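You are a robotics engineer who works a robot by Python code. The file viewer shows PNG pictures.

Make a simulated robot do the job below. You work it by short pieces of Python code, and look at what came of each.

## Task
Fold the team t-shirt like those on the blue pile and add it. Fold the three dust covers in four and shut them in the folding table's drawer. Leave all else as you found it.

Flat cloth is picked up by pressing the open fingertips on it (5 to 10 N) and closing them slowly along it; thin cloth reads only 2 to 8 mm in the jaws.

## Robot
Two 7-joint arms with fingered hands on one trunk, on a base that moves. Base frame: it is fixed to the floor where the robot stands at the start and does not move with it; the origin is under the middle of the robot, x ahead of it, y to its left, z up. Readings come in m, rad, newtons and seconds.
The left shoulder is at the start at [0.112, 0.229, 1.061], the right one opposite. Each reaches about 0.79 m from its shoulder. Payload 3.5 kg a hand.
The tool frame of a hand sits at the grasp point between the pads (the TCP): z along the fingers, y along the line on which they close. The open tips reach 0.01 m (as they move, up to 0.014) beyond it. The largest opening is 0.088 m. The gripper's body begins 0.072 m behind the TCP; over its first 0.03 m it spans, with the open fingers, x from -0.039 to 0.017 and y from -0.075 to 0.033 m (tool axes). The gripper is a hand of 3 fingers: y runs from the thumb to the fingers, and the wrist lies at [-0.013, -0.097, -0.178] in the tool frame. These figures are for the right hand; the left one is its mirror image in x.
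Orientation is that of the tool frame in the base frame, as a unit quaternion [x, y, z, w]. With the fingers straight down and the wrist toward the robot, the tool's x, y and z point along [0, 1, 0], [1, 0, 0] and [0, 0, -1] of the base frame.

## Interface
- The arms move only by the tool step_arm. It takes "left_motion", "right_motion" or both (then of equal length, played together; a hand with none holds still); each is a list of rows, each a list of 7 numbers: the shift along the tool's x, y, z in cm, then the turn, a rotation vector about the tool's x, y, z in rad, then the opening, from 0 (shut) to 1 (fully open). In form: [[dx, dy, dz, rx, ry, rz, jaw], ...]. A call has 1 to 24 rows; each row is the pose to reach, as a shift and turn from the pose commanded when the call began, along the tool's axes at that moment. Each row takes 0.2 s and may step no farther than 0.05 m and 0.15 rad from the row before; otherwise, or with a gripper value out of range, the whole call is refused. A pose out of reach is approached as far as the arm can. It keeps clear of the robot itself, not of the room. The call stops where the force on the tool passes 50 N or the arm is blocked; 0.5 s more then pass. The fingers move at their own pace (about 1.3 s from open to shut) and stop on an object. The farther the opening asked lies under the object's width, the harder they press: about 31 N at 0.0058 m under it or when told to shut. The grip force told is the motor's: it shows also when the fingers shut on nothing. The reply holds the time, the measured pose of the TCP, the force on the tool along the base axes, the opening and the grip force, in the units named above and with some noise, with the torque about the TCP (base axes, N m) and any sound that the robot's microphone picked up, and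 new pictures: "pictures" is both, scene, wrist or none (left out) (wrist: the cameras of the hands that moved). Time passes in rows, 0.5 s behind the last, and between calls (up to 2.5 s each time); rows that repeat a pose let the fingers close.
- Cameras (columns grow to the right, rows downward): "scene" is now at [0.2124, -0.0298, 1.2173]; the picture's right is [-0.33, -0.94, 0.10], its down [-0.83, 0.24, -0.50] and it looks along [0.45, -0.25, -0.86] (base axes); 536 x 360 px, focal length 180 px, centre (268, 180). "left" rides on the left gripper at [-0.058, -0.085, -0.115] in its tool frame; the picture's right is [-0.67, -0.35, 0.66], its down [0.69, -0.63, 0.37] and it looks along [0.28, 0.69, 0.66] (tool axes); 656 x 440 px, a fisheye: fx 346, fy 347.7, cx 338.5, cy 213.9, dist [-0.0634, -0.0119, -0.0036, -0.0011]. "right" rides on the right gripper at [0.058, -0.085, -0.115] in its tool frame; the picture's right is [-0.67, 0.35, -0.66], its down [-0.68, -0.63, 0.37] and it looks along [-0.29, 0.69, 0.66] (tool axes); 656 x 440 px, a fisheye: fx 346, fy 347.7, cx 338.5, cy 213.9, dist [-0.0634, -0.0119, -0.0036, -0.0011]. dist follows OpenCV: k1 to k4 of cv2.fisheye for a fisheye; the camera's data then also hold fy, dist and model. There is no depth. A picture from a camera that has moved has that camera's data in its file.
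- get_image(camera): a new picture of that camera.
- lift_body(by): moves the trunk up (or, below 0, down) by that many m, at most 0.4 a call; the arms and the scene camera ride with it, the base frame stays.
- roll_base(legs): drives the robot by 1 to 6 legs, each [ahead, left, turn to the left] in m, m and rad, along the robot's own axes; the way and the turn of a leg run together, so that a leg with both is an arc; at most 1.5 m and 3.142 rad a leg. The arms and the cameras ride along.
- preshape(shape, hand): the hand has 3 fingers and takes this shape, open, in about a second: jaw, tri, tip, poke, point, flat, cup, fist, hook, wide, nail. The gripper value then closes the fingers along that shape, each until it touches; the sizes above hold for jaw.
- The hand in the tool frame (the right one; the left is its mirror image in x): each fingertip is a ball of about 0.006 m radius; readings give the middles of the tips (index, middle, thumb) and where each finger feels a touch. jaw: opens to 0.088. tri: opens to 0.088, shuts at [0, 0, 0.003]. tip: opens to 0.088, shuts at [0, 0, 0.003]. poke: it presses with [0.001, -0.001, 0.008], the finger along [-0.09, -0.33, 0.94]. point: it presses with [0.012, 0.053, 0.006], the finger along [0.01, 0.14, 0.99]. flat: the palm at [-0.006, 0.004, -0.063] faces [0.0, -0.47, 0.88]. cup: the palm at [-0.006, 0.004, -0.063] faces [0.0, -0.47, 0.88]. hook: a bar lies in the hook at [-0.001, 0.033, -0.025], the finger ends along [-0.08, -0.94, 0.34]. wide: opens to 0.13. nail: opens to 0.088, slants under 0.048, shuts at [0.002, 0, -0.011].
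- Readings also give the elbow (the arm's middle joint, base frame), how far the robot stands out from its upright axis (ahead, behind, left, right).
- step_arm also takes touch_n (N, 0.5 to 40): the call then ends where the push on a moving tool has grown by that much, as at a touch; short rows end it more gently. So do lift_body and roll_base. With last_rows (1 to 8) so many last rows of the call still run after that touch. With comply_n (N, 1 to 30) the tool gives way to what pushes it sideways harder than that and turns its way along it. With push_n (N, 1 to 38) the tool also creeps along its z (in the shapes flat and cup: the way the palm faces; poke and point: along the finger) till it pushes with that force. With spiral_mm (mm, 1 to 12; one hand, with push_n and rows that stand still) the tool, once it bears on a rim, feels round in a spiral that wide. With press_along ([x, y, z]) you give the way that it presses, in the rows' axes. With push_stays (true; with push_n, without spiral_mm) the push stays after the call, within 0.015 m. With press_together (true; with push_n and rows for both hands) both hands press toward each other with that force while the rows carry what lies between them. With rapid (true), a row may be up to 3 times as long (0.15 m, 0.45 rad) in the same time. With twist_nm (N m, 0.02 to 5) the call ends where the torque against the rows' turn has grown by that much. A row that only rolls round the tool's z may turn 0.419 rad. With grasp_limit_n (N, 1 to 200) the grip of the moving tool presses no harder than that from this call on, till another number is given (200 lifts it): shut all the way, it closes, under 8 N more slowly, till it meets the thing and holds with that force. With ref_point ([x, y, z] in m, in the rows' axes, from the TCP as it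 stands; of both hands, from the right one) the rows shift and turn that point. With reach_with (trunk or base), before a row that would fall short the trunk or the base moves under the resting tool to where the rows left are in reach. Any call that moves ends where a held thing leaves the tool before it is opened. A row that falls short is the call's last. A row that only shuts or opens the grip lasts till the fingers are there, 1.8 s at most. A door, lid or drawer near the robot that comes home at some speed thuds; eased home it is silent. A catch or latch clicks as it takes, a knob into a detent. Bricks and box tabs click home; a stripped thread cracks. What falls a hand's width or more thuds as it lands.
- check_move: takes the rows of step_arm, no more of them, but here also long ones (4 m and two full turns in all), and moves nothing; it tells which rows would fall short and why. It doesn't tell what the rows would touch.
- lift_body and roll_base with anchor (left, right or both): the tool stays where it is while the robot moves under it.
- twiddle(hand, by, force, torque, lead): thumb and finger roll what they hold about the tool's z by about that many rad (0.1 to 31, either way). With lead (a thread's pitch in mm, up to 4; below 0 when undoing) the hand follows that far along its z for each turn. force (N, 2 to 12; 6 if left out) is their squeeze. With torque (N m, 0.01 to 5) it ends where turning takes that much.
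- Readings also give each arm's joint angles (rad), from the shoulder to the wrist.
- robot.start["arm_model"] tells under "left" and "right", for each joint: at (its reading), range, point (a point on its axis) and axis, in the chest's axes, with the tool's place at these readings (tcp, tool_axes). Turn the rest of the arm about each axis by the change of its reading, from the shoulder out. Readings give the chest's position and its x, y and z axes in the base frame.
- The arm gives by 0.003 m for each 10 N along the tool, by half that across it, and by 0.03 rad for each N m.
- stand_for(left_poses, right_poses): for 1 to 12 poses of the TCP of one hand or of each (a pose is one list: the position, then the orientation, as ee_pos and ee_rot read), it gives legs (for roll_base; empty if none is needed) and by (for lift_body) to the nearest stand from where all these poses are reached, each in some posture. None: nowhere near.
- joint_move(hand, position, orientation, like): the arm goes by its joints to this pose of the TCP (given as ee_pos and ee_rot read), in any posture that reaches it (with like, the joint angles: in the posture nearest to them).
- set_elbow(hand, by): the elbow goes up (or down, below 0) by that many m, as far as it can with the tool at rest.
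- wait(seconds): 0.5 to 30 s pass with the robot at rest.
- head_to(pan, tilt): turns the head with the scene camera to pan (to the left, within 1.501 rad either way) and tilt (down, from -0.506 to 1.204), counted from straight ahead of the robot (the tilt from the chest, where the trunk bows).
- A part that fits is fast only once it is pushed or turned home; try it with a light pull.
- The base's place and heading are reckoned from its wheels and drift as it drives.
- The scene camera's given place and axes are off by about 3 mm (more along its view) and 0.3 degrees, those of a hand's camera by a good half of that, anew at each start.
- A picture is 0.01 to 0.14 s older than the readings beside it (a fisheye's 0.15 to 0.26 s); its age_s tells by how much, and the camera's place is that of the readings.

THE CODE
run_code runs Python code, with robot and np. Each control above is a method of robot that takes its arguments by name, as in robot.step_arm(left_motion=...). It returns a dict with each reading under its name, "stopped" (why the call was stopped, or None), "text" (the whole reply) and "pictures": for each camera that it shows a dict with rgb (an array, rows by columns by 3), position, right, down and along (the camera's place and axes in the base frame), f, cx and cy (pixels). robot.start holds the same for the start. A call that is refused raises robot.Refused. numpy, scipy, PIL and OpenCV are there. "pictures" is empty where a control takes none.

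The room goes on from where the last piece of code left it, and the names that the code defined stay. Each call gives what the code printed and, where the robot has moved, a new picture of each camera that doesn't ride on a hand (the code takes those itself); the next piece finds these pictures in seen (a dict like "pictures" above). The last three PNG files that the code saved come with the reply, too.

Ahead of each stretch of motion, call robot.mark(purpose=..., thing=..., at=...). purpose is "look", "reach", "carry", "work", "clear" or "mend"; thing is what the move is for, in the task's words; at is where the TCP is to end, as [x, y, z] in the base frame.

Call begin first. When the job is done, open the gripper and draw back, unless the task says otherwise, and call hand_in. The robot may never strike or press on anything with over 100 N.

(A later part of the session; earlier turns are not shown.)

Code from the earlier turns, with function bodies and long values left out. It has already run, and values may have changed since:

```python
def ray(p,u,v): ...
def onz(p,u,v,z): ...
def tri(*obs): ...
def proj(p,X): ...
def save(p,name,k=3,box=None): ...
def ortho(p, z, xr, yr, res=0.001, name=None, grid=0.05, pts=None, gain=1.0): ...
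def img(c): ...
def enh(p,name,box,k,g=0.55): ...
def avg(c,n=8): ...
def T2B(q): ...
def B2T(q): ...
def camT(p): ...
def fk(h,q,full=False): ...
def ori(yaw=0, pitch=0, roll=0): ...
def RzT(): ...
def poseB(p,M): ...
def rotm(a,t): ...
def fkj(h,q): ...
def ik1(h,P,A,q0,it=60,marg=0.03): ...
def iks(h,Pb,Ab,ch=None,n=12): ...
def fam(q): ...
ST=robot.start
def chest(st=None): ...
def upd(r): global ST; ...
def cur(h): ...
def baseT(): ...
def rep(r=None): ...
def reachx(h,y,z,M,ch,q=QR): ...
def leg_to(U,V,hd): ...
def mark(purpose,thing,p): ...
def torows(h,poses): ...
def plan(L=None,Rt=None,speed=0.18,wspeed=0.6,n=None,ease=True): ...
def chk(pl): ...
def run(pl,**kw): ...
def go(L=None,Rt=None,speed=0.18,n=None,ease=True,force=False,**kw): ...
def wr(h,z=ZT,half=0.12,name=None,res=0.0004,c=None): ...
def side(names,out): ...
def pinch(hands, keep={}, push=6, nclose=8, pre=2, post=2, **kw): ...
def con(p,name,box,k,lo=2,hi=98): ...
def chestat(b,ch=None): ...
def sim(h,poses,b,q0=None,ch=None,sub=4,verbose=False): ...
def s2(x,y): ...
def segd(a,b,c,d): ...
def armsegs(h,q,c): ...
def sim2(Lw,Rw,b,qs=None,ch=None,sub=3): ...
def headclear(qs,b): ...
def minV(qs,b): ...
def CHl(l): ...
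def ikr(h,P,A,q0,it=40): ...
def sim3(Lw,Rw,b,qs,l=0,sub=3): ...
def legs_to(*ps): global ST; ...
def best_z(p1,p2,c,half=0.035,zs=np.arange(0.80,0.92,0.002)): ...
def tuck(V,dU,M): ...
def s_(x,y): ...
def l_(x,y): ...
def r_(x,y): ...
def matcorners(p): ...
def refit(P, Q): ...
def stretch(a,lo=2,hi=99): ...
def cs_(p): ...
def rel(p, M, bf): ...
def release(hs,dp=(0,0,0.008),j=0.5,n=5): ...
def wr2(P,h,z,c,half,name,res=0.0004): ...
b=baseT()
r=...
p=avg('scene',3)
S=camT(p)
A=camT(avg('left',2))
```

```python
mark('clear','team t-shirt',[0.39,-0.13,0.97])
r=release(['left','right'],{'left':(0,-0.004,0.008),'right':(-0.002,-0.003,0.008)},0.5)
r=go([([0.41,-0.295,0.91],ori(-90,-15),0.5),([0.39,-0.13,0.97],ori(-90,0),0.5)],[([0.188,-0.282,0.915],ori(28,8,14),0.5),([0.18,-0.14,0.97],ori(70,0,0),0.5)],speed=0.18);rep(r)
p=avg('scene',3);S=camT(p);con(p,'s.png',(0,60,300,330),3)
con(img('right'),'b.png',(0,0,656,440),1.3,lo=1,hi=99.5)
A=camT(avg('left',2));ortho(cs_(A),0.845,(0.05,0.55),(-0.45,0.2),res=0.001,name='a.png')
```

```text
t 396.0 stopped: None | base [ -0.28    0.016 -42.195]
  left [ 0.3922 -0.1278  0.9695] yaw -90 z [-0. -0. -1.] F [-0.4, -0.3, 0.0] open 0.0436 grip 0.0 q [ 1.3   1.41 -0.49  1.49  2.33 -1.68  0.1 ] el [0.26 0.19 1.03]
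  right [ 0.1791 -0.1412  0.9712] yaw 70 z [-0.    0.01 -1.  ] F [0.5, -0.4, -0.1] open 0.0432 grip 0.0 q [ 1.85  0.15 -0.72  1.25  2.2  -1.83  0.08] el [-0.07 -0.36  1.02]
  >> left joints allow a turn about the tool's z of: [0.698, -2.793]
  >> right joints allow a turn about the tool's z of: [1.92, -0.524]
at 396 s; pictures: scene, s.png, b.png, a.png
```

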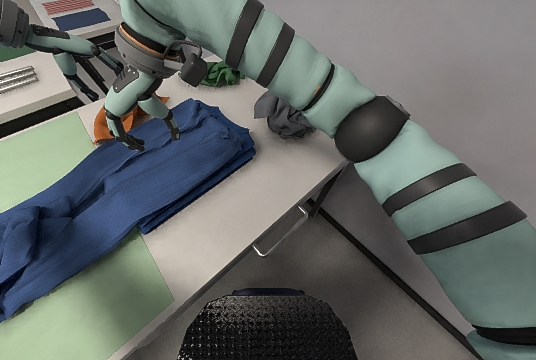

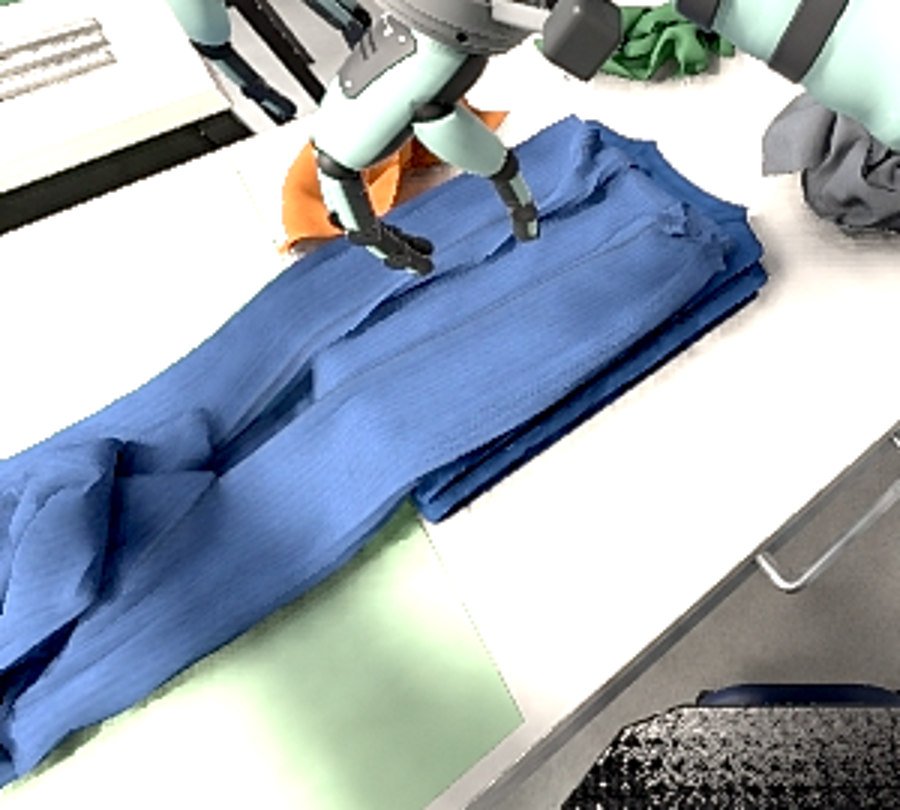

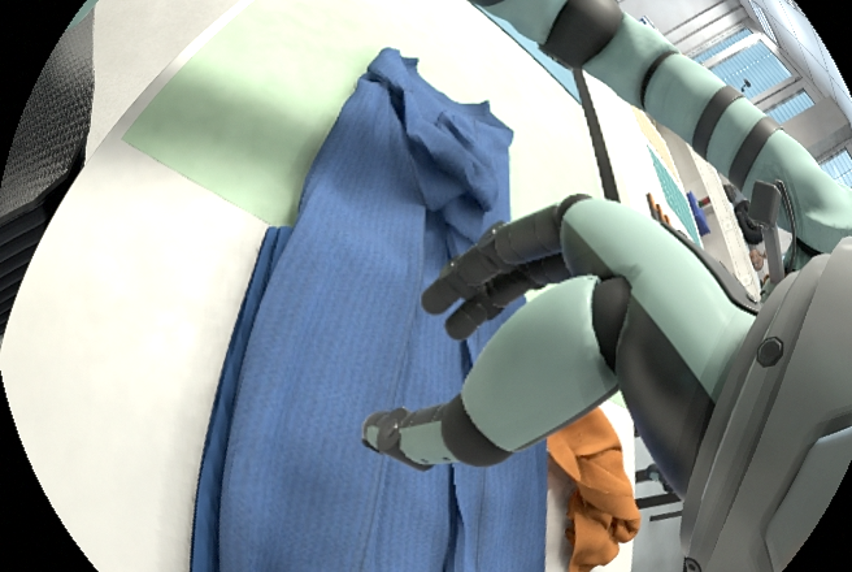

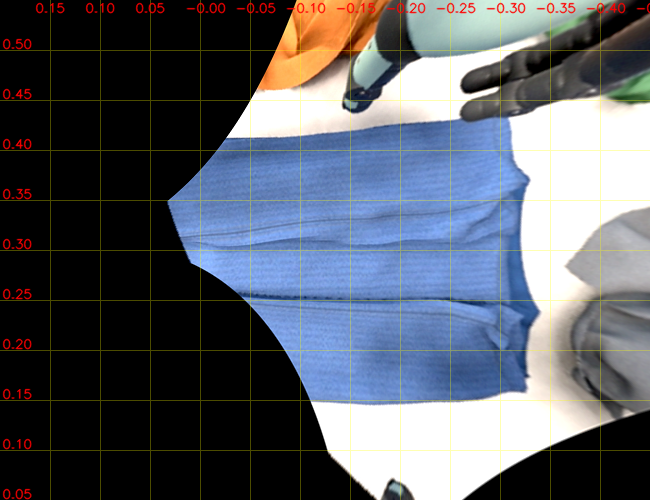

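```python
B=camT(avg('right',4));ortho(cs_(B),0.812,(0.05,0.55),(-0.05,0.5),res=0.0008,name='a.png')
q0={h:np.array(ST[h+'_joint angles']) for h in('left','right')}
for Vb in(0.38,0.44,0.50):
  for yr in (70,85):
    b=(-0.278,Vb,-42)
    Lw=[([0.39,0.34,0.815],ori(-90,5,0)),([0.39,0.22,0.96],ori(-90,-10,0))]
    Rw=[([0.19,0.33,0.815],ori(yr,-5,0)),([0.19,0.22,0.96],ori(yr,10,0))]
    o,q=sim3(Lw,Rw,b,q0,-0.01)
    b2=(b[0],-0.03,b[2]);dv=Vb+0.03
    Lw=[([0.39,0.22-dv,0.99],ori(-90,-15,0)),([0.41,-0.32,0.885],ori(-90,-35,0))]
    Rw=[([0.19,0.22-dv,0.99],ori(yr,15,0)),([0.20,-0.32,0.885],ori(yr,35,0))]
    o2,q2=sim3(Lw,Rw,b2,q,-0.01);print(Vb,yr,o,o2,q2['left'].round(1),q2['right'].round(1))
```

```text
0.38 70 {'err': 0.0, 'clear': 0.117, 'el': 0.96, 'head': 0.189, 'minV': -0.08} {'err': 0.025, 'clear': 0.119, 'el': 0.91, 'head': 0.203, 'minV': -0.55} [ 1.9  0.4 -0.2  0.1  1.2 -2.  -0.2] [ 1.4  0.3 -0.5  1.   2.4 -1.7 -0.7]
0.38 85 {'err': 0.0, 'clear': 0.111, 'el': 0.97, 'head': 0.178, 'minV': -0.05} {'err': 0.025, 'clear': 0.112, 'el': 0.96, 'head': 0.195, 'minV': -0.56} [ 1.9  0.4 -0.2  0.1  1.2 -2.  -0.2] [ 1.7  0.1 -0.3  0.4  2.6 -2.2 -0.7]
0.44 70 {'err': 0.0, 'clear': 0.117, 'el': 0.95, 'head': 0.213, 'minV': -0.04} {'err': 0.026, 'clear': 0.119, 'el': 0.91, 'head': 0.227, 'minV': -0.55} [ 1.7  0.5 -0.2  0.4  1.3 -2.2  0.1] [ 1.4  0.3 -0.5  1.   2.4 -1.7 -0.7]
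0.44 85 {'err': 0.0, 'clear': 0.111, 'el': 0.96, 'head': 0.205, 'minV': -0.01} {'err': 0.026, 'clear': 0.112, 'el': 0.97, 'head': 0.209, 'minV': -0.56} [ 1.7  0.5 -0.2  0.4  1.3 -2.2  0.1] [ 1.7  0.1 -0.3  0.4  2.5 -2.2 -0.7]
0.5 70 {'err': 0.0, 'clear': 0.117, 'el': 0.95, 'head': 0.235, 'minV': 0.0} {'err': 0.025, 'clear': 0.119, 'el': 0.91, 'head': 0.229, 'minV': -0.55} [ 1.9  0.4 -0.2  0.1  1.2 -2.  -0.2] [ 1.4  0.2 -0.5  1.   2.4 -1.7 -0.7]
0.5 85 {'err': 0.0, 'clear': 0.112, 'el': 0.95, 'head': 0.219, 'minV': 0.04} {'err': 0.025, 'clear': 0.112, 'el': 0.97, 'head': 0.21, 'minV': -0.56} [ 1.9  0.4 -0.2  0.1  1.2 -2.  -0.2] [ 1.7  0.1 -0.3  0.4  2.5 -2.2 -0.7]
at 396 s; pictures: a.png
```

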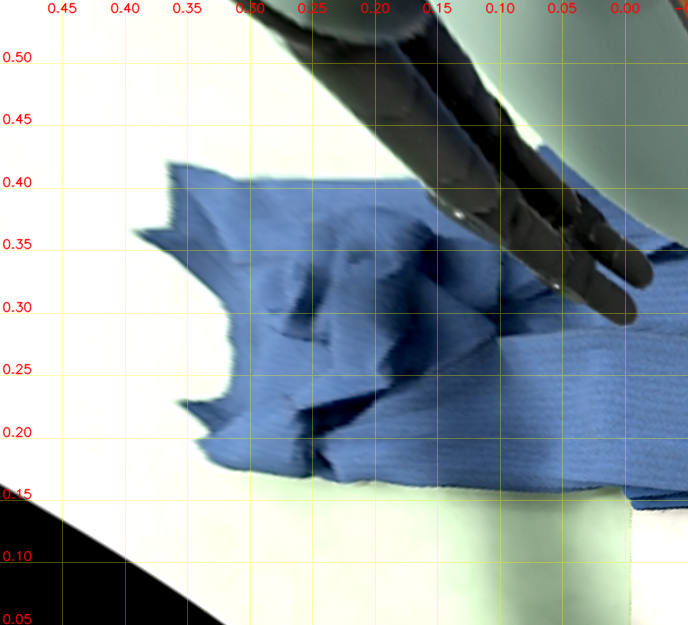

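```python
mark('reach','team t-shirt',[0.385,0.32,0.89])
b=baseT()
r=upd(robot.roll_base(legs=legs_to((-0.279,0.39,-42))));rep(r)
r=go([([0.385,0.315,0.895],ori(-90,3),0.5)],[([0.195,0.30,0.895],ori(82,-3),0.5)],speed=0.16);rep(r)
A=camT(avg('left',4));B=camT(avg('right',4));p=avg('scene',4);S=camT(p)
wr2(A,'left',0.815,(0.33,0.31),0.12,'a.jpg');wr2(B,'right',0.815,(0.24,0.30),0.12,'b.jpg');side(['a.jpg','b.jpg'],'a.png')
con(A,'l.png',(0,0,656,440),1.5,lo=1,hi=99.5);con(B,'r.png',(0,0,656,440),1.5,lo=1,hi=99.5)
```

```text
t 398.5 stopped: None | base [ -0.282   0.391 -41.908]
  left [0.39   0.2473 0.9698] yaw -90 z [-0.  0. -1.] F [-0.1, 0.5, -0.2] open 0.0436 grip 0.1 q [ 1.3   1.41 -0.49  1.49  2.32 -1.68  0.1 ] el [0.26 0.57 1.03]
  right [0.1779 0.2317 0.9709] yaw 70 z [-0.    0.01 -1.  ] F [0.5, -0.2, -0.4] open 0.0432 grip 0.1 q [ 1.85  0.16 -0.72  1.25  2.2  -1.83  0.08] el [-0.07  0.01  1.02]
t 399.9 stopped: None | base [ -0.282   0.391 -41.908]
  left [0.385  0.3165 0.894 ] yaw -90 z [ 0.   -0.05 -1.  ] F [-0.4, 0.3, -0.7] open 0.0436 grip 0.1 q [ 0.72  1.61 -0.23  1.66  2.37 -1.31 -0.24] el [0.22 0.65 1.03]
  right [0.1954 0.3047 0.8947] yaw 82 z [-0.01 -0.06 -1.  ] F [0.0, 0.8, -0.5] open 0.0432 grip 0.1 q [ 1.9  -0.05 -0.92  1.    2.2  -1.68 -0.26] el [-0.05  0.07  1.01]
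  >> left joints allow a turn about the tool's z of: [0.873, -2.094]
  >> right joints allow a turn about the tool's z of: [1.396, 0.0]
at 400 s; pictures: scene, a.png, l.png, r.png
```

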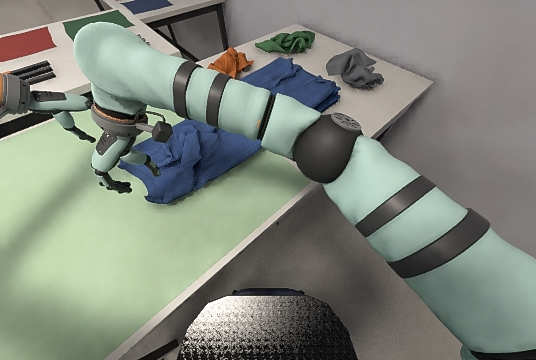

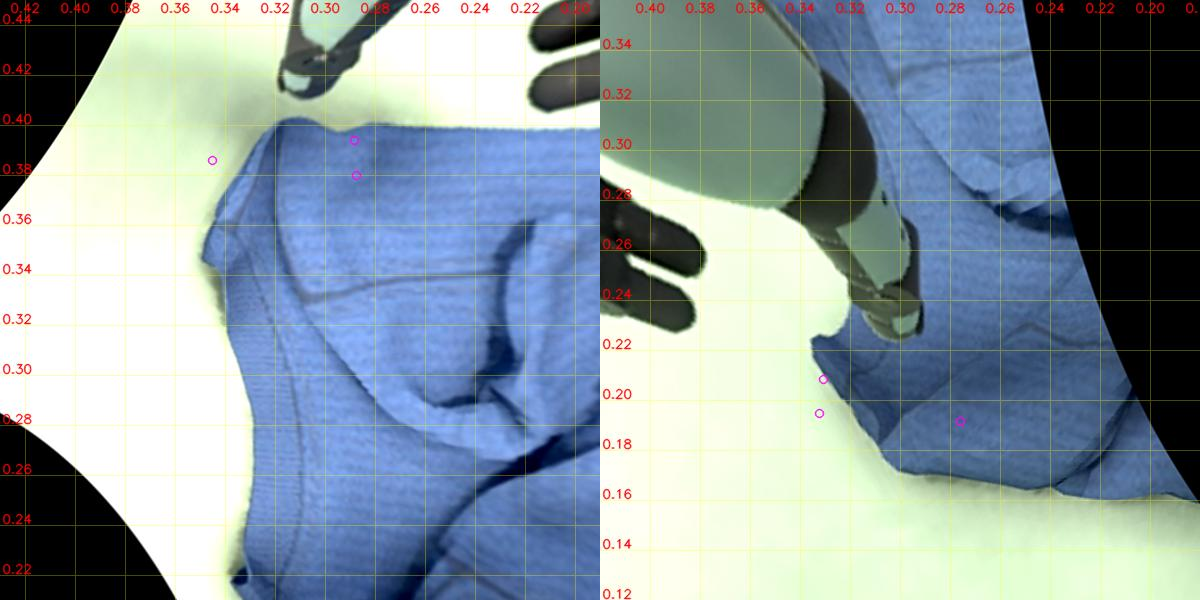

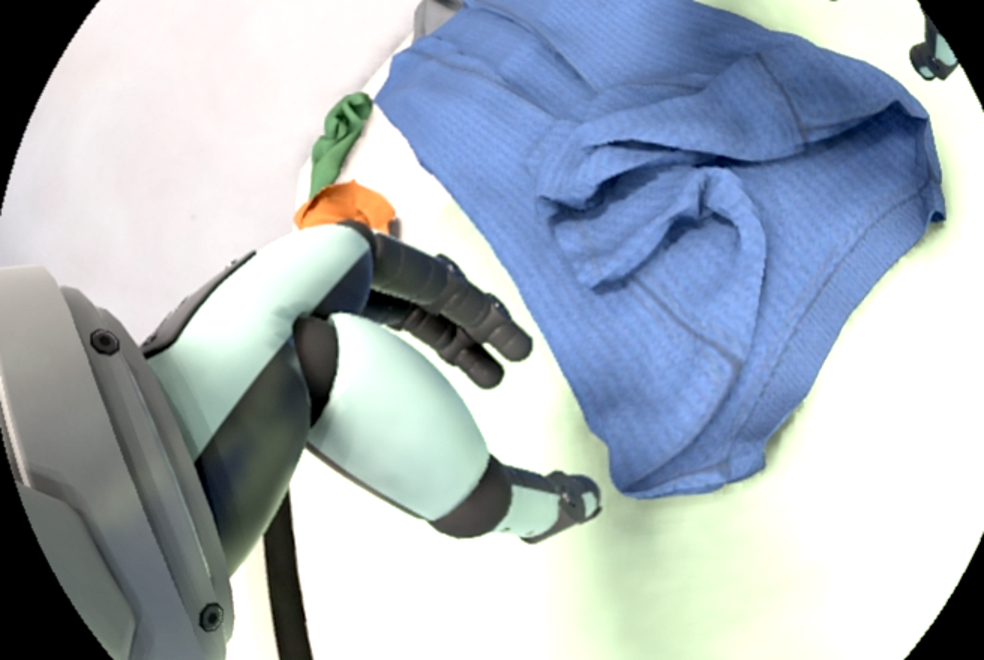

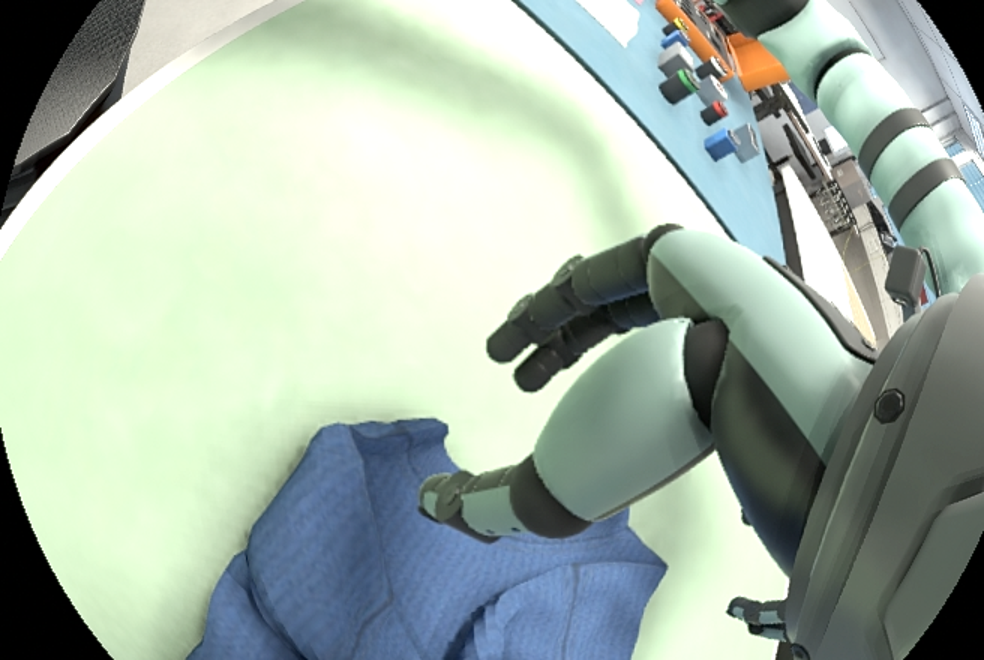

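```python
mark('reach','team t-shirt',[0.378,0.321,0.815])
r=go([([0.378,0.322,0.85],ori(-90,5),0.48),([0.378,0.322,0.816],ori(-90,5),0.48)],[([0.191,0.306,0.85],ori(80,-5),0.48),([0.191,0.306,0.816],ori(80,-5),0.48)],speed=0.1);rep(r)
r=pinch(['left','right'],{'left':0.7,'right':-0.8},push=6,nclose=7,pre=3);rep(r);print(ST['left_fingertips'],ST['right_fingertips'])
A=img('left');B=img('right')
con(A,'a.jpg',(200,100,560,440),1.6,lo=1,hi=99.5);con(B,'b.jpg',(100,100,460,440),1.6,lo=1,hi=99.5);side(['a.jpg','b.jpg'],'a.png')
```

```text
t 401.3 stopped: None | base [ -0.282   0.391 -41.908]
  left [0.3785 0.3227 0.8178] yaw -90 z [-0.   -0.09 -1.  ] F [-0.1, 0.0, -0.4] open 0.042 grip 0.1 q [ 0.51  1.52 -0.19  1.7   2.26 -1.12 -0.39] el [0.21 0.66 0.99]
  right [0.19   0.3066 0.8193] yaw 80 z [-0.01 -0.08 -1.  ] F [-0.7, -0.6, 0.1] open 0.0424 grip 0.1 q [ 1.84 -0.02 -1.16  1.06  2.16 -1.44 -0.35] el [-0.05  0.06  1.  ]
  >> left joints allow a turn about the tool's z of: [1.222, -2.094]
  >> right joints allow a turn about the tool's z of: [1.222, -0.175]
t 404.2 stopped: None | base [ -0.282   0.391 -41.908]
  left [0.3781 0.3069 0.8124] yaw -90 z [ 0.   -0.09 -1.  ] F [0.3, 0.8, 6.1] open 0.0086 grip 31.0 q [ 0.58  1.47 -0.24  1.69  2.2  -1.13 -0.35] el [0.22 0.65 0.98]
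  right [0.1874 0.2886 0.8105] yaw 80 z [-0.01 -0.08 -1.  ] F [0.8, -0.2, 6.1] open 0.0081 grip 30.8 q [ 1.81  0.02 -1.16  1.09  2.15 -1.45 -0.36] el [-0.05  0.05  0.99]
  >> left joints allow a turn about the tool's z of: [1.222, -2.094]
  >> right joints allow a turn about the tool's z of: [1.396, -0.349]
[[-0.005, 0.0095, 0.0034], [0.0076, 0.0091, 0.0015], [-0.0018, -0.0015, -0.0005]] [[0.005, 0.0087, 0.0027], [-0.0083, 0.0086, 0.0019], [0.0002, -0.0013, -0.0021]]
at 404 s; pictures: scene, a.png
```

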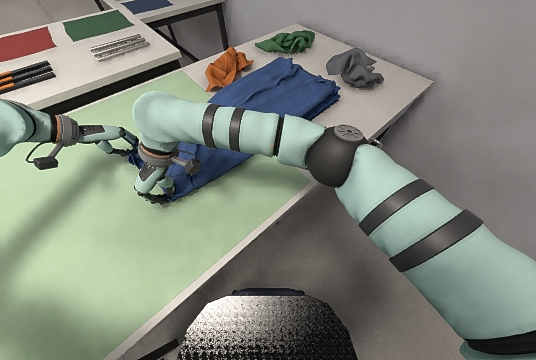

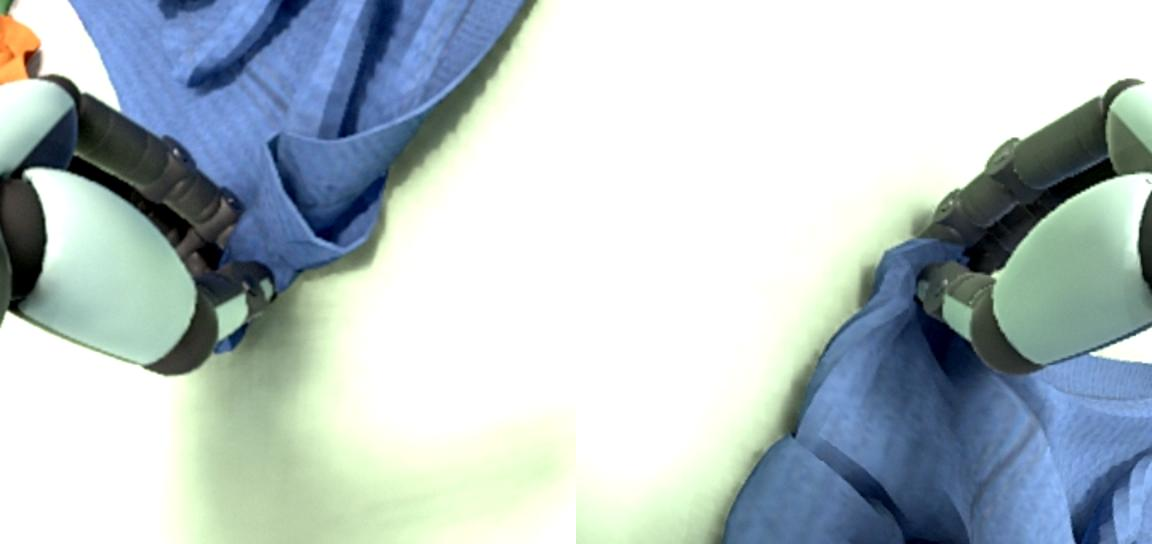

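```python
mark('work','team t-shirt',[0.41,-0.295,0.885])
r=go([([0.384,0.29,0.86],ori(-90,0)),([0.396,0.225,0.985],ori(-90,-12))],[([0.184,0.275,0.86],ori(80,0)),([0.178,0.23,0.985],ori(78,12))],speed=0.14);rep(r)
p=avg('scene',2);save(p,'s.png',2)
con(img('left'),'a.png',(0,0,656,440),1.3,lo=1,hi=99.5);con(img('right'),'b.png',(0,0,656,440),1.3,lo=1,hi=99.5)
```

```text
t 406.2 stopped: None | base [ -0.282   0.391 -41.908]
  left [0.3959 0.2258 0.9834] yaw -90 z [-0.    0.21 -0.98] F [-1.8, 0.3, 0.6] open 0.0046 grip 31.2 q [ 1.59  1.26 -0.7   1.29  2.35 -1.99  0.26] el [0.27 0.51 1.05]
  right [0.1771 0.228  0.9837] yaw 78 z [ 0.04  0.2  -0.98] F [2.4, 0.7, -0.2] open 0.0045 grip 30.8 q [ 1.89  0.28 -0.87  1.22  2.47 -1.58 -0.29] el [-0.09 -0.02  1.04]
  >> left joints allow a turn about the tool's z of: [0.524, -2.618]
  >> right joints allow a turn about the tool's z of: [2.443, -0.524]
at 407 s; pictures: scene, s.png, a.png, b.png
```

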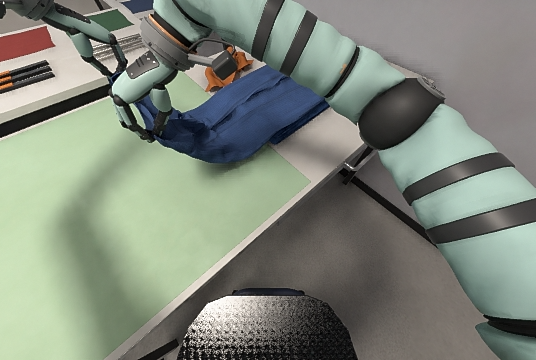

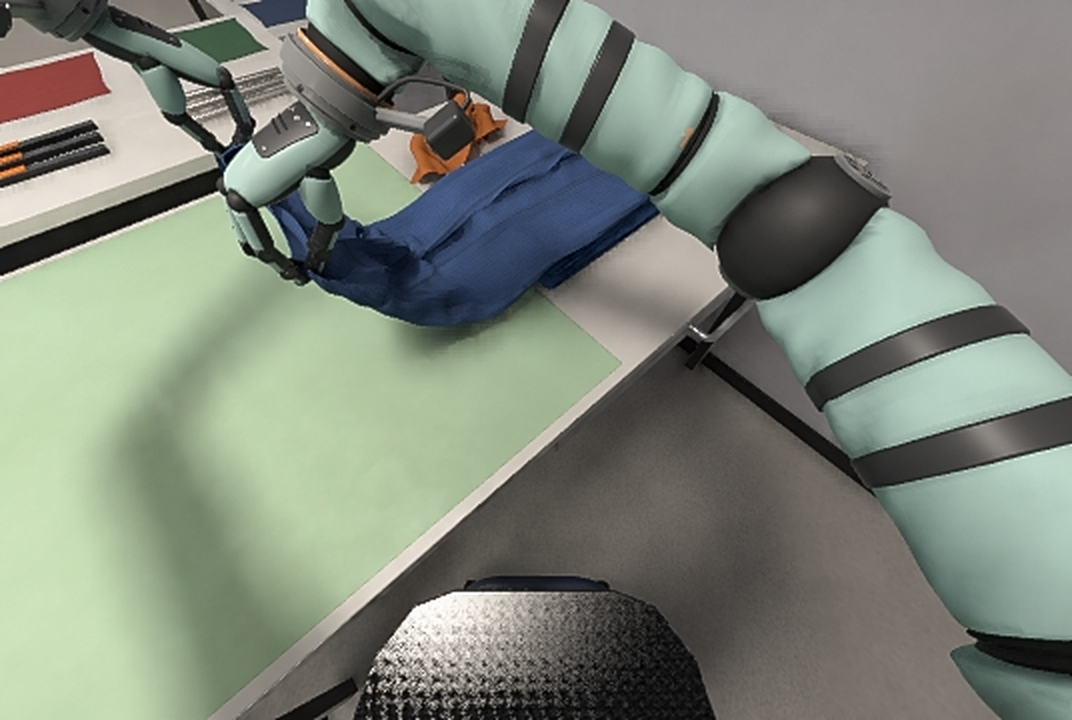

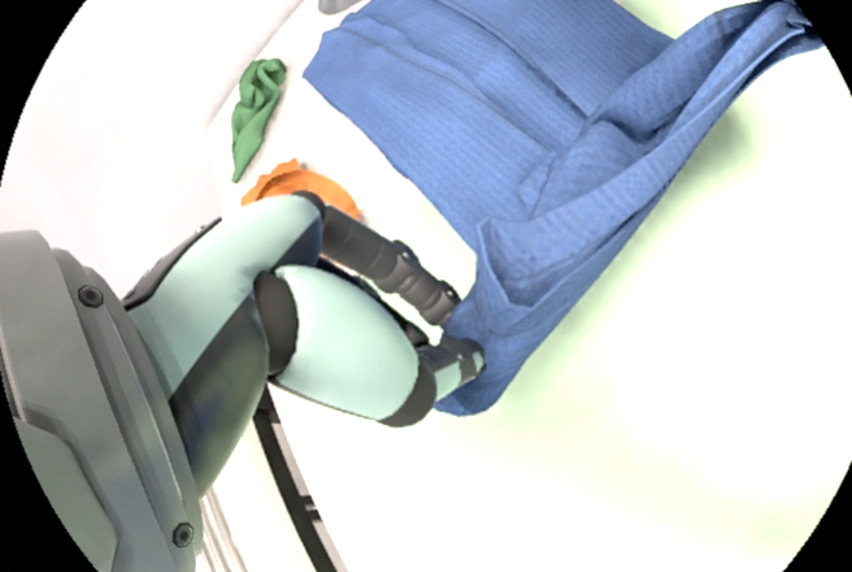

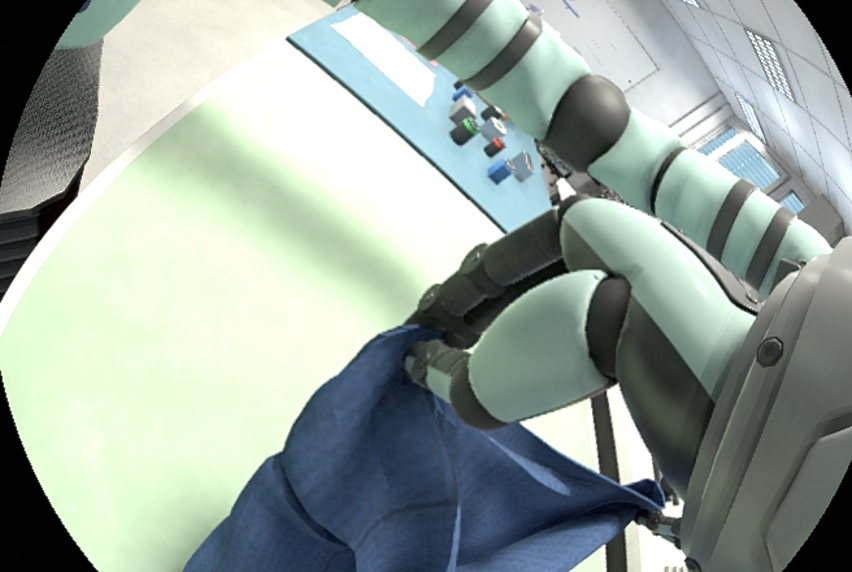

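```python
b=baseT()
r=upd(robot.roll_base(legs=legs_to((b[0]+0.012,b[1]-0.405,b[2]))));rep(r)
p=avg('scene',3);S=camT(p);con(p,'s.png',(0,60,300,330),3)
con(img('left'),'a.png',(0,0,656,440),1.3,lo=1,hi=99.5);con(img('right'),'b.png',(0,0,656,440),1.3,lo=1,hi=99.5)
```

```text
t 409.7 stopped: None | base [ -0.261  -0.003 -43.111]
  left [ 0.4072 -0.1824  0.9829] yaw -91 z [ 0.    0.21 -0.98] F [-2.0, 0.9, 0.0] open 0.0046 grip 31.4 q [ 1.59  1.26 -0.7   1.3   2.34 -1.99  0.26] el [0.28 0.1  1.06]
  right [ 0.1895 -0.1758  0.9834] yaw 77 z [ 0.05  0.2  -0.98] F [1.9, 0.1, -0.6] open 0.0044 grip 31.0 q [ 1.89  0.28 -0.87  1.22  2.47 -1.58 -0.29] el [-0.08 -0.42  1.04]
at 410 s; pictures: scene, s.png, a.png, b.png
```

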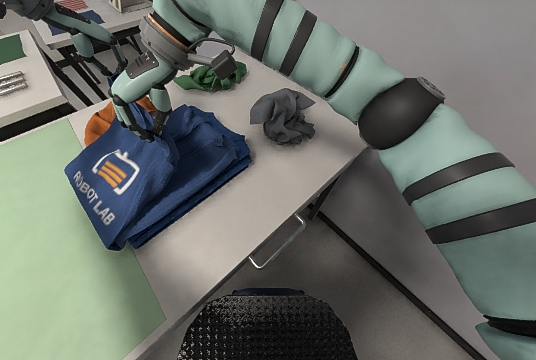

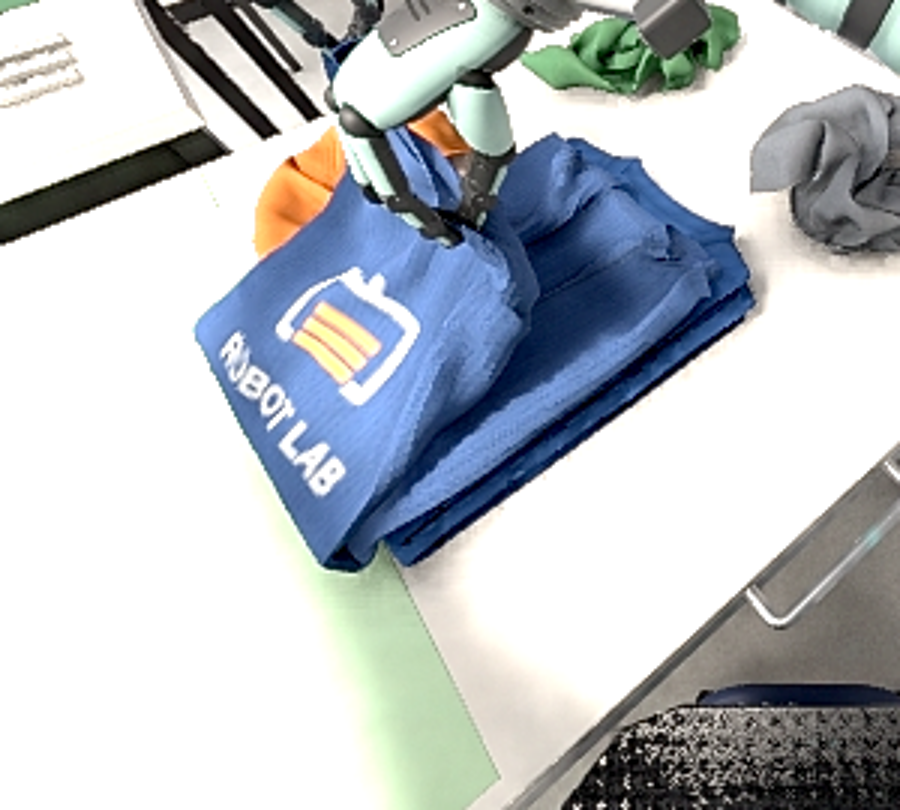

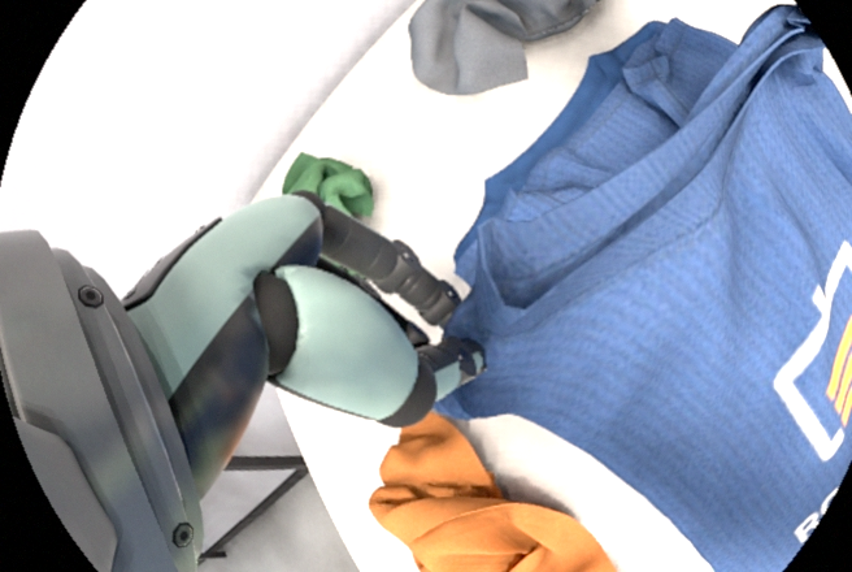

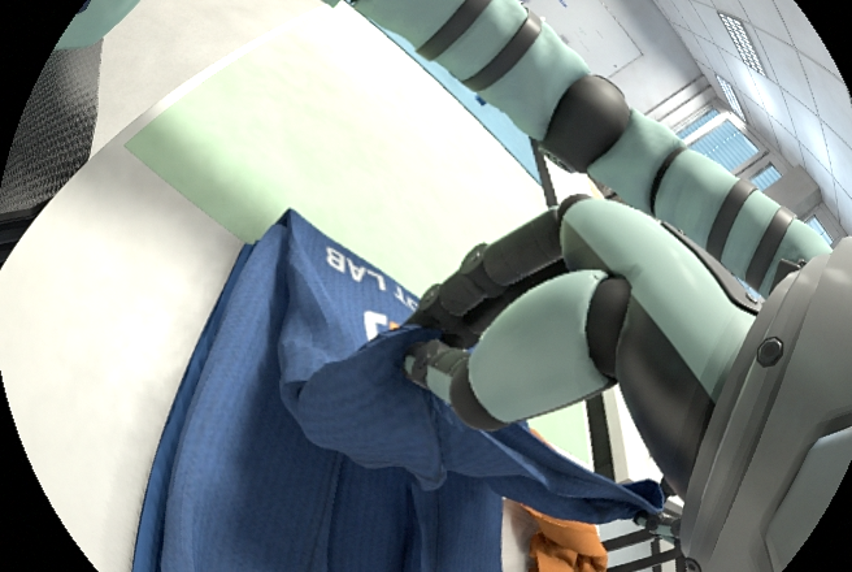

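```python
r=go([([0.411,-0.245,0.935],ori(-90,-24)),([0.413,-0.297,0.889],ori(-90,-35))],[([0.193,-0.24,0.935],ori(77,24)),([0.196,-0.292,0.889],ori(77,35,5))],speed=0.08);rep(r)
p=avg('scene',4);S=camT(p);con(p,'s.png',(20,60,320,290),3)
ortho(S,0.86,(0.05,0.55),(-0.45,0.15),res=0.0008,name='o.png',gain=1.4)
con(img('left'),'a.png',(0,0,656,440),1.3,lo=1,hi=99.5)
```

```text
Traceback (most recent call last):
  File "code130", line 1, in <module>
    r=go([([0.411,-0.245,0.935],ori(-90,-24)),([0.413,-0.297,0.889],ori(-90,-35))],[([0.193,-0.24,0.935],ori(77,24)),([0.196,-0.292,0.889],ori(77,35,5))],speed=0.08);rep(r)
  File "code14", line 47, in go
    if 'short' in t and not force: raise RuntimeError(t)
                                   ^^^^^^^^^^^^^^^^^^^^^
RuntimeError: left hand would fall short: row 11 (row 11: the arm is stretched; short by 0.009 m and 0.017 rad; the last pose is in reach with the trunk moved by -0.05 m; with reach_with the robot looks for a place from which the rows are in reach)
at 410 s; pictures: scene
```

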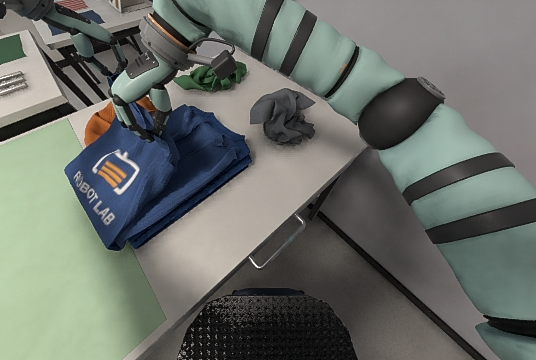

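```python
r=go([([0.411,-0.245,0.935],ori(-90,-23,6)),([0.413,-0.297,0.889],ori(-90,-33,12))],[([0.193,-0.24,0.935],ori(77,24)),([0.196,-0.292,0.889],ori(77,35,5))],speed=0.08);rep(r)
p=avg('scene',4);S=camT(p);con(p,'s.png',(20,60,320,290),3)
ortho(S,0.86,(0.05,0.55),(-0.45,0.15),res=0.0008,name='o.png',gain=1.4)
con(img('left'),'a.png',(0,0,656,440),1.3,lo=1,hi=99.5)
```

```text
t 412.7 stopped: None | base [ -0.261  -0.003 -43.111]
  left [ 0.4132 -0.2983  0.8879] yaw -82 z [ 0.18  0.54 -0.82] F [-2.2, 0.6, -0.7] open 0.0003 grip 31.1 q [ 1.76  0.74 -0.98  0.84  1.87 -2.    0.26] el [ 0.25 -0.06  1.03]
  right [ 0.1956 -0.2897  0.8888] yaw 74 z [ 0.06  0.58 -0.81] F [1.4, 0.5, -0.5] open 0.0045 grip 31.5 q [ 1.49  0.25 -0.54  0.94  2.6  -1.85 -0.6 ] el [-0.11 -0.43  0.92]
  >> left joints allow a turn about the tool's z of: [0.175, -1.92]
  >> right joints allow a turn about the tool's z of: [3.316, -0.349]
at 413 s; pictures: scene, s.png, o.png, a.png
```

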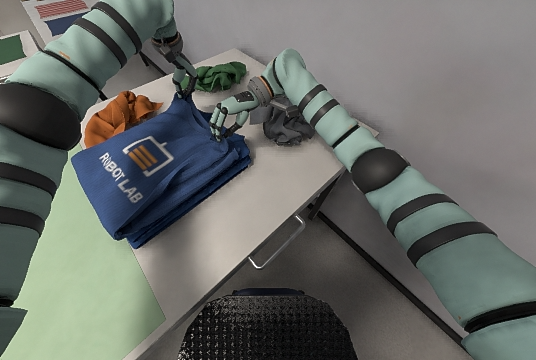

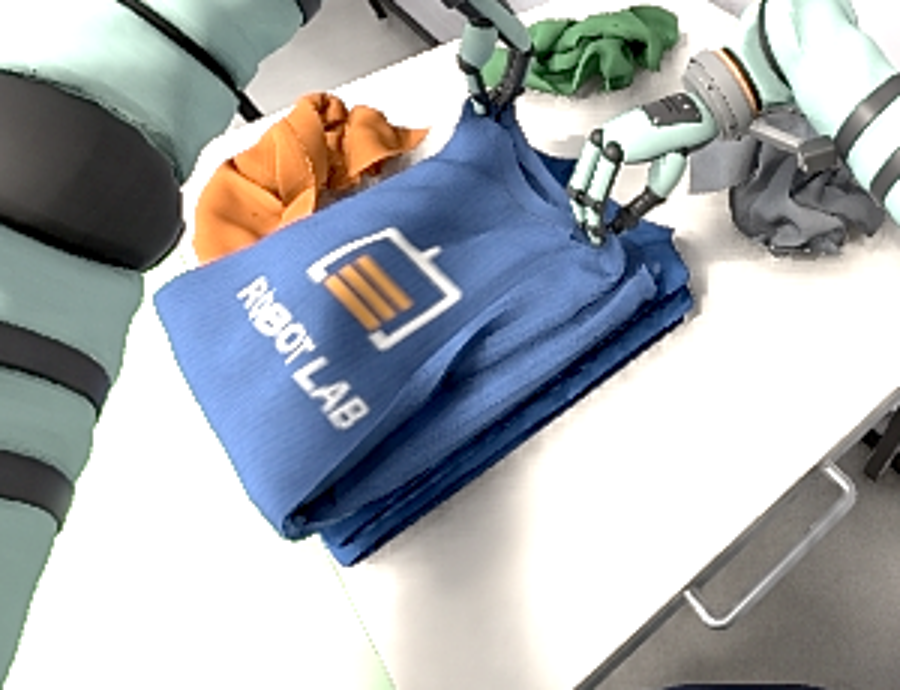

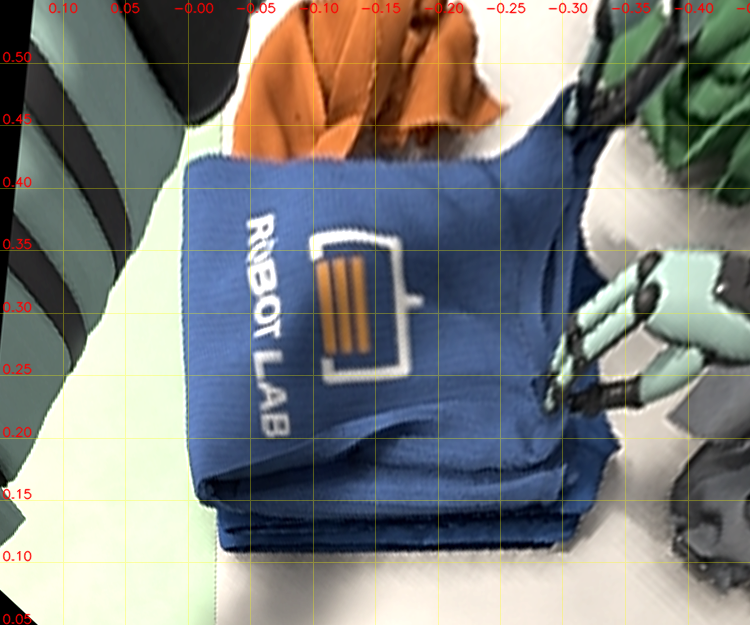

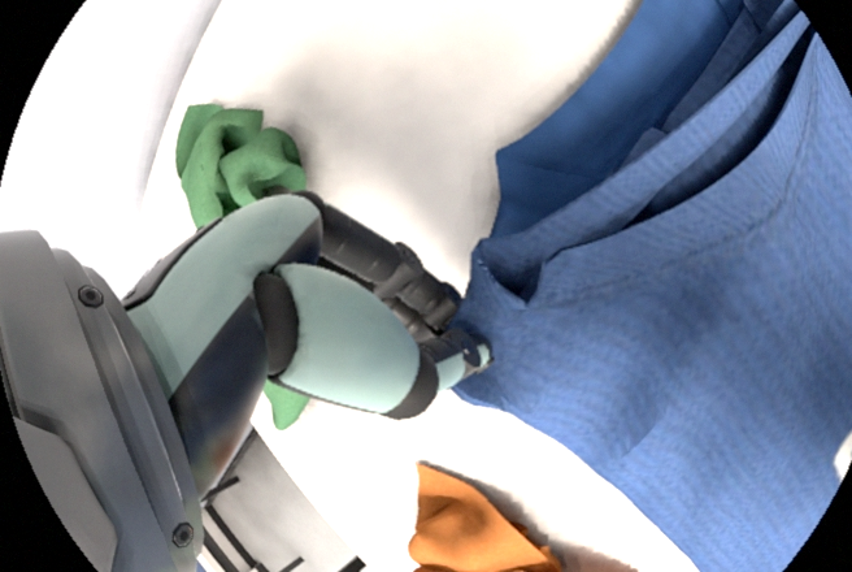

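```python
for nm,(u,v),z in [('mat near right corner',(165,319),0.801),('pile near-left bottom',(20+347/3,60+563/3),0.803),('pile near-left lower top',(20+325/3,60+540/3),0.815),('fold near',(20+285/3,60+530/3),0.85),('fold far',(20+155/3,60+298/3),0.86),('pile near shoulder',(20+692/3,60+283/3),0.835)]:
    print(nm,onz(S,u,v,z).round(3))
B=camT(avg('right',3));ortho(cs_(B),0.84,(0.05,0.55),(-0.45,0.15),res=0.0008,name='o.png')
con(B,'b.png',(0,0,656,440),1.5,lo=1,hi=99.5)
pl=plan([([0.413,-0.322,0.88],ori(-90,-27,14))],[([0.192,-0.322,0.88],ori(77,35,5))]);print(chk(pl))
```

```text
mat near right corner [-0.006  0.005  0.801]
pile near-left bottom [ 0.147 -0.007  0.803]
pile near-left lower top [ 0.165 -0.007  0.815]
fold near [ 0.165 -0.005  0.85 ]
fold far [0.412 0.001 0.86 ]
pile near shoulder [ 0.151 -0.33   0.835]
every row is in reach
at 413 s; pictures: scene, o.png, b.png
```

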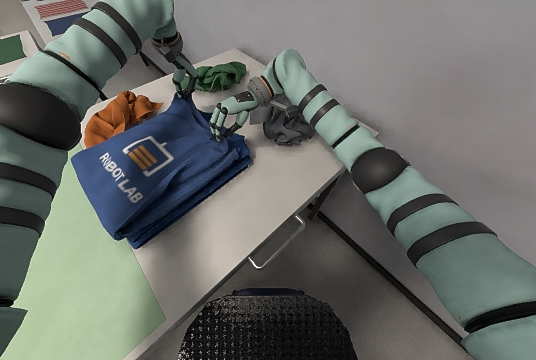

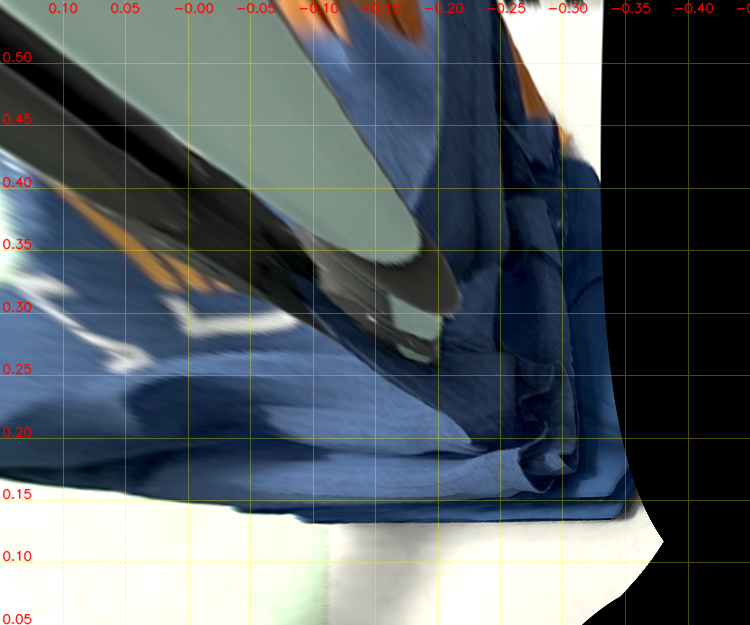

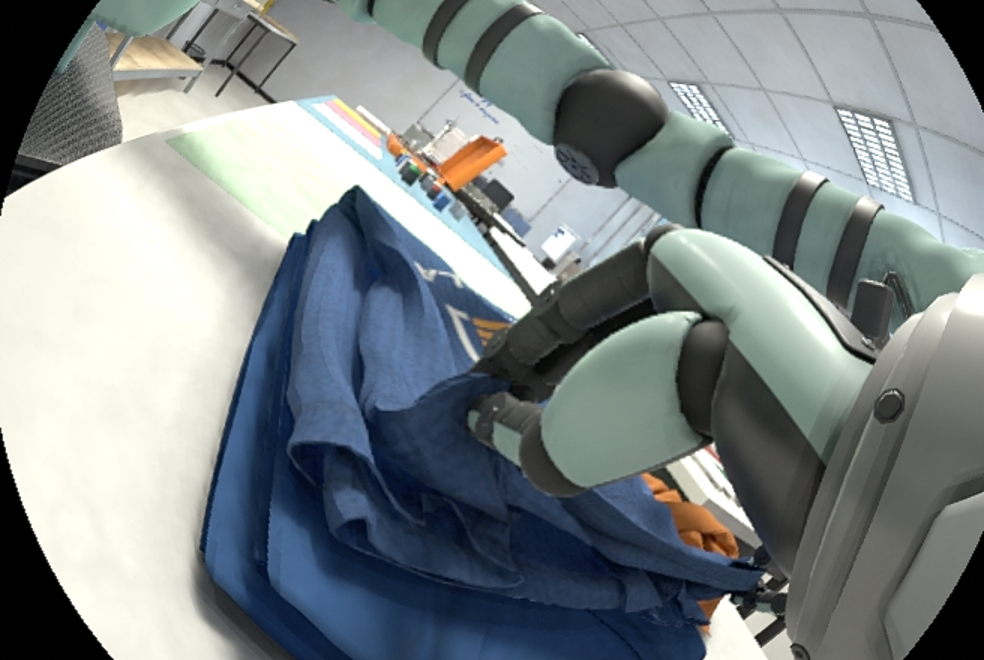

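```python
r=go([([0.408,-0.313,0.877],ori(-90,-30,13))],[([0.186,-0.312,0.879],ori(77,36,5))],speed=0.04)
mark('clear','team t-shirt',[0.40,-0.33,0.99])
r=release(['left','right'],{'left':(0,-0.006,0.01),'right':(0,-0.008,0.01)},0.55);rep(r)
r=go([([0.405,-0.33,0.93],ori(-90,-24,13),0.55),([0.42,-0.10,1.02],ori(-70,0,5),0.5)],[([0.182,-0.335,0.935],ori(75,30,5),0.55),([0.03,-0.30,1.0],ori(30,5,0),0.5)],speed=0.18);rep(r)
p=avg('scene',8);S=camT(p);con(p,'s.png',(20,60,320,290),3.3)
ortho(S,0.865,(0.05,0.55),(-0.45,0.15),res=0.0008,name='o.png',gain=1.4)
con(avg('left',2),'a.png',(0,0,656,440),1.5,lo=1,hi=99.5)
```

```text
t 416.5 stopped: None | base [ -0.261  -0.003 -43.111]
  left [ 0.4078 -0.3175  0.8885] yaw -83 z [ 0.2   0.5  -0.85] F [0.4, -0.3, 0.2] open 0.0468 grip 0.0 q [ 1.77  0.71 -0.96  0.83  1.83 -1.93  0.25] el [ 0.25 -0.06  1.03]
  right [ 0.1868 -0.3203  0.8877] yaw 74 z [ 0.06  0.59 -0.81] F [-0.3, 1.0, -0.3] open 0.047 grip 0.0 q [ 1.48  0.26 -0.46  0.88  2.63 -1.98 -0.57] el [-0.12 -0.44  0.93]
  >> left joints allow a turn about the tool's z of: [0.175, -1.92]
  >> right joints allow a turn about the tool's z of: [3.316, -0.349]
t 420.1 stopped: None | base [ -0.261  -0.003 -43.111]
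  left [ 0.4194 -0.1023  1.0207] yaw -70 z [ 0.08  0.03 -1.  ] F [-0.3, -0.2, 0.0] open 0.0448 grip 0.0 q [ 1.32  1.65 -0.52  1.62  2.22 -1.6   0.38] el [0.25 0.21 1.08]
  right [ 0.0297 -0.3017  0.9994] yaw 30 z [ 0.07  0.04 -1.  ] F [0.0, -0.4, 0.2] open 0.045 grip 0.0 q [ 1.65  0.95 -0.64  2.17  2.11 -1.61  0.83] el [-0.24 -0.55  1.04]
  >> left joints allow a turn about the tool's z of: [0.873, -1.745]
  >> right joints allow a turn about the tool's z of: [2.269, -1.047]
at 420 s; pictures: scene, s.png, o.png, a.png
```

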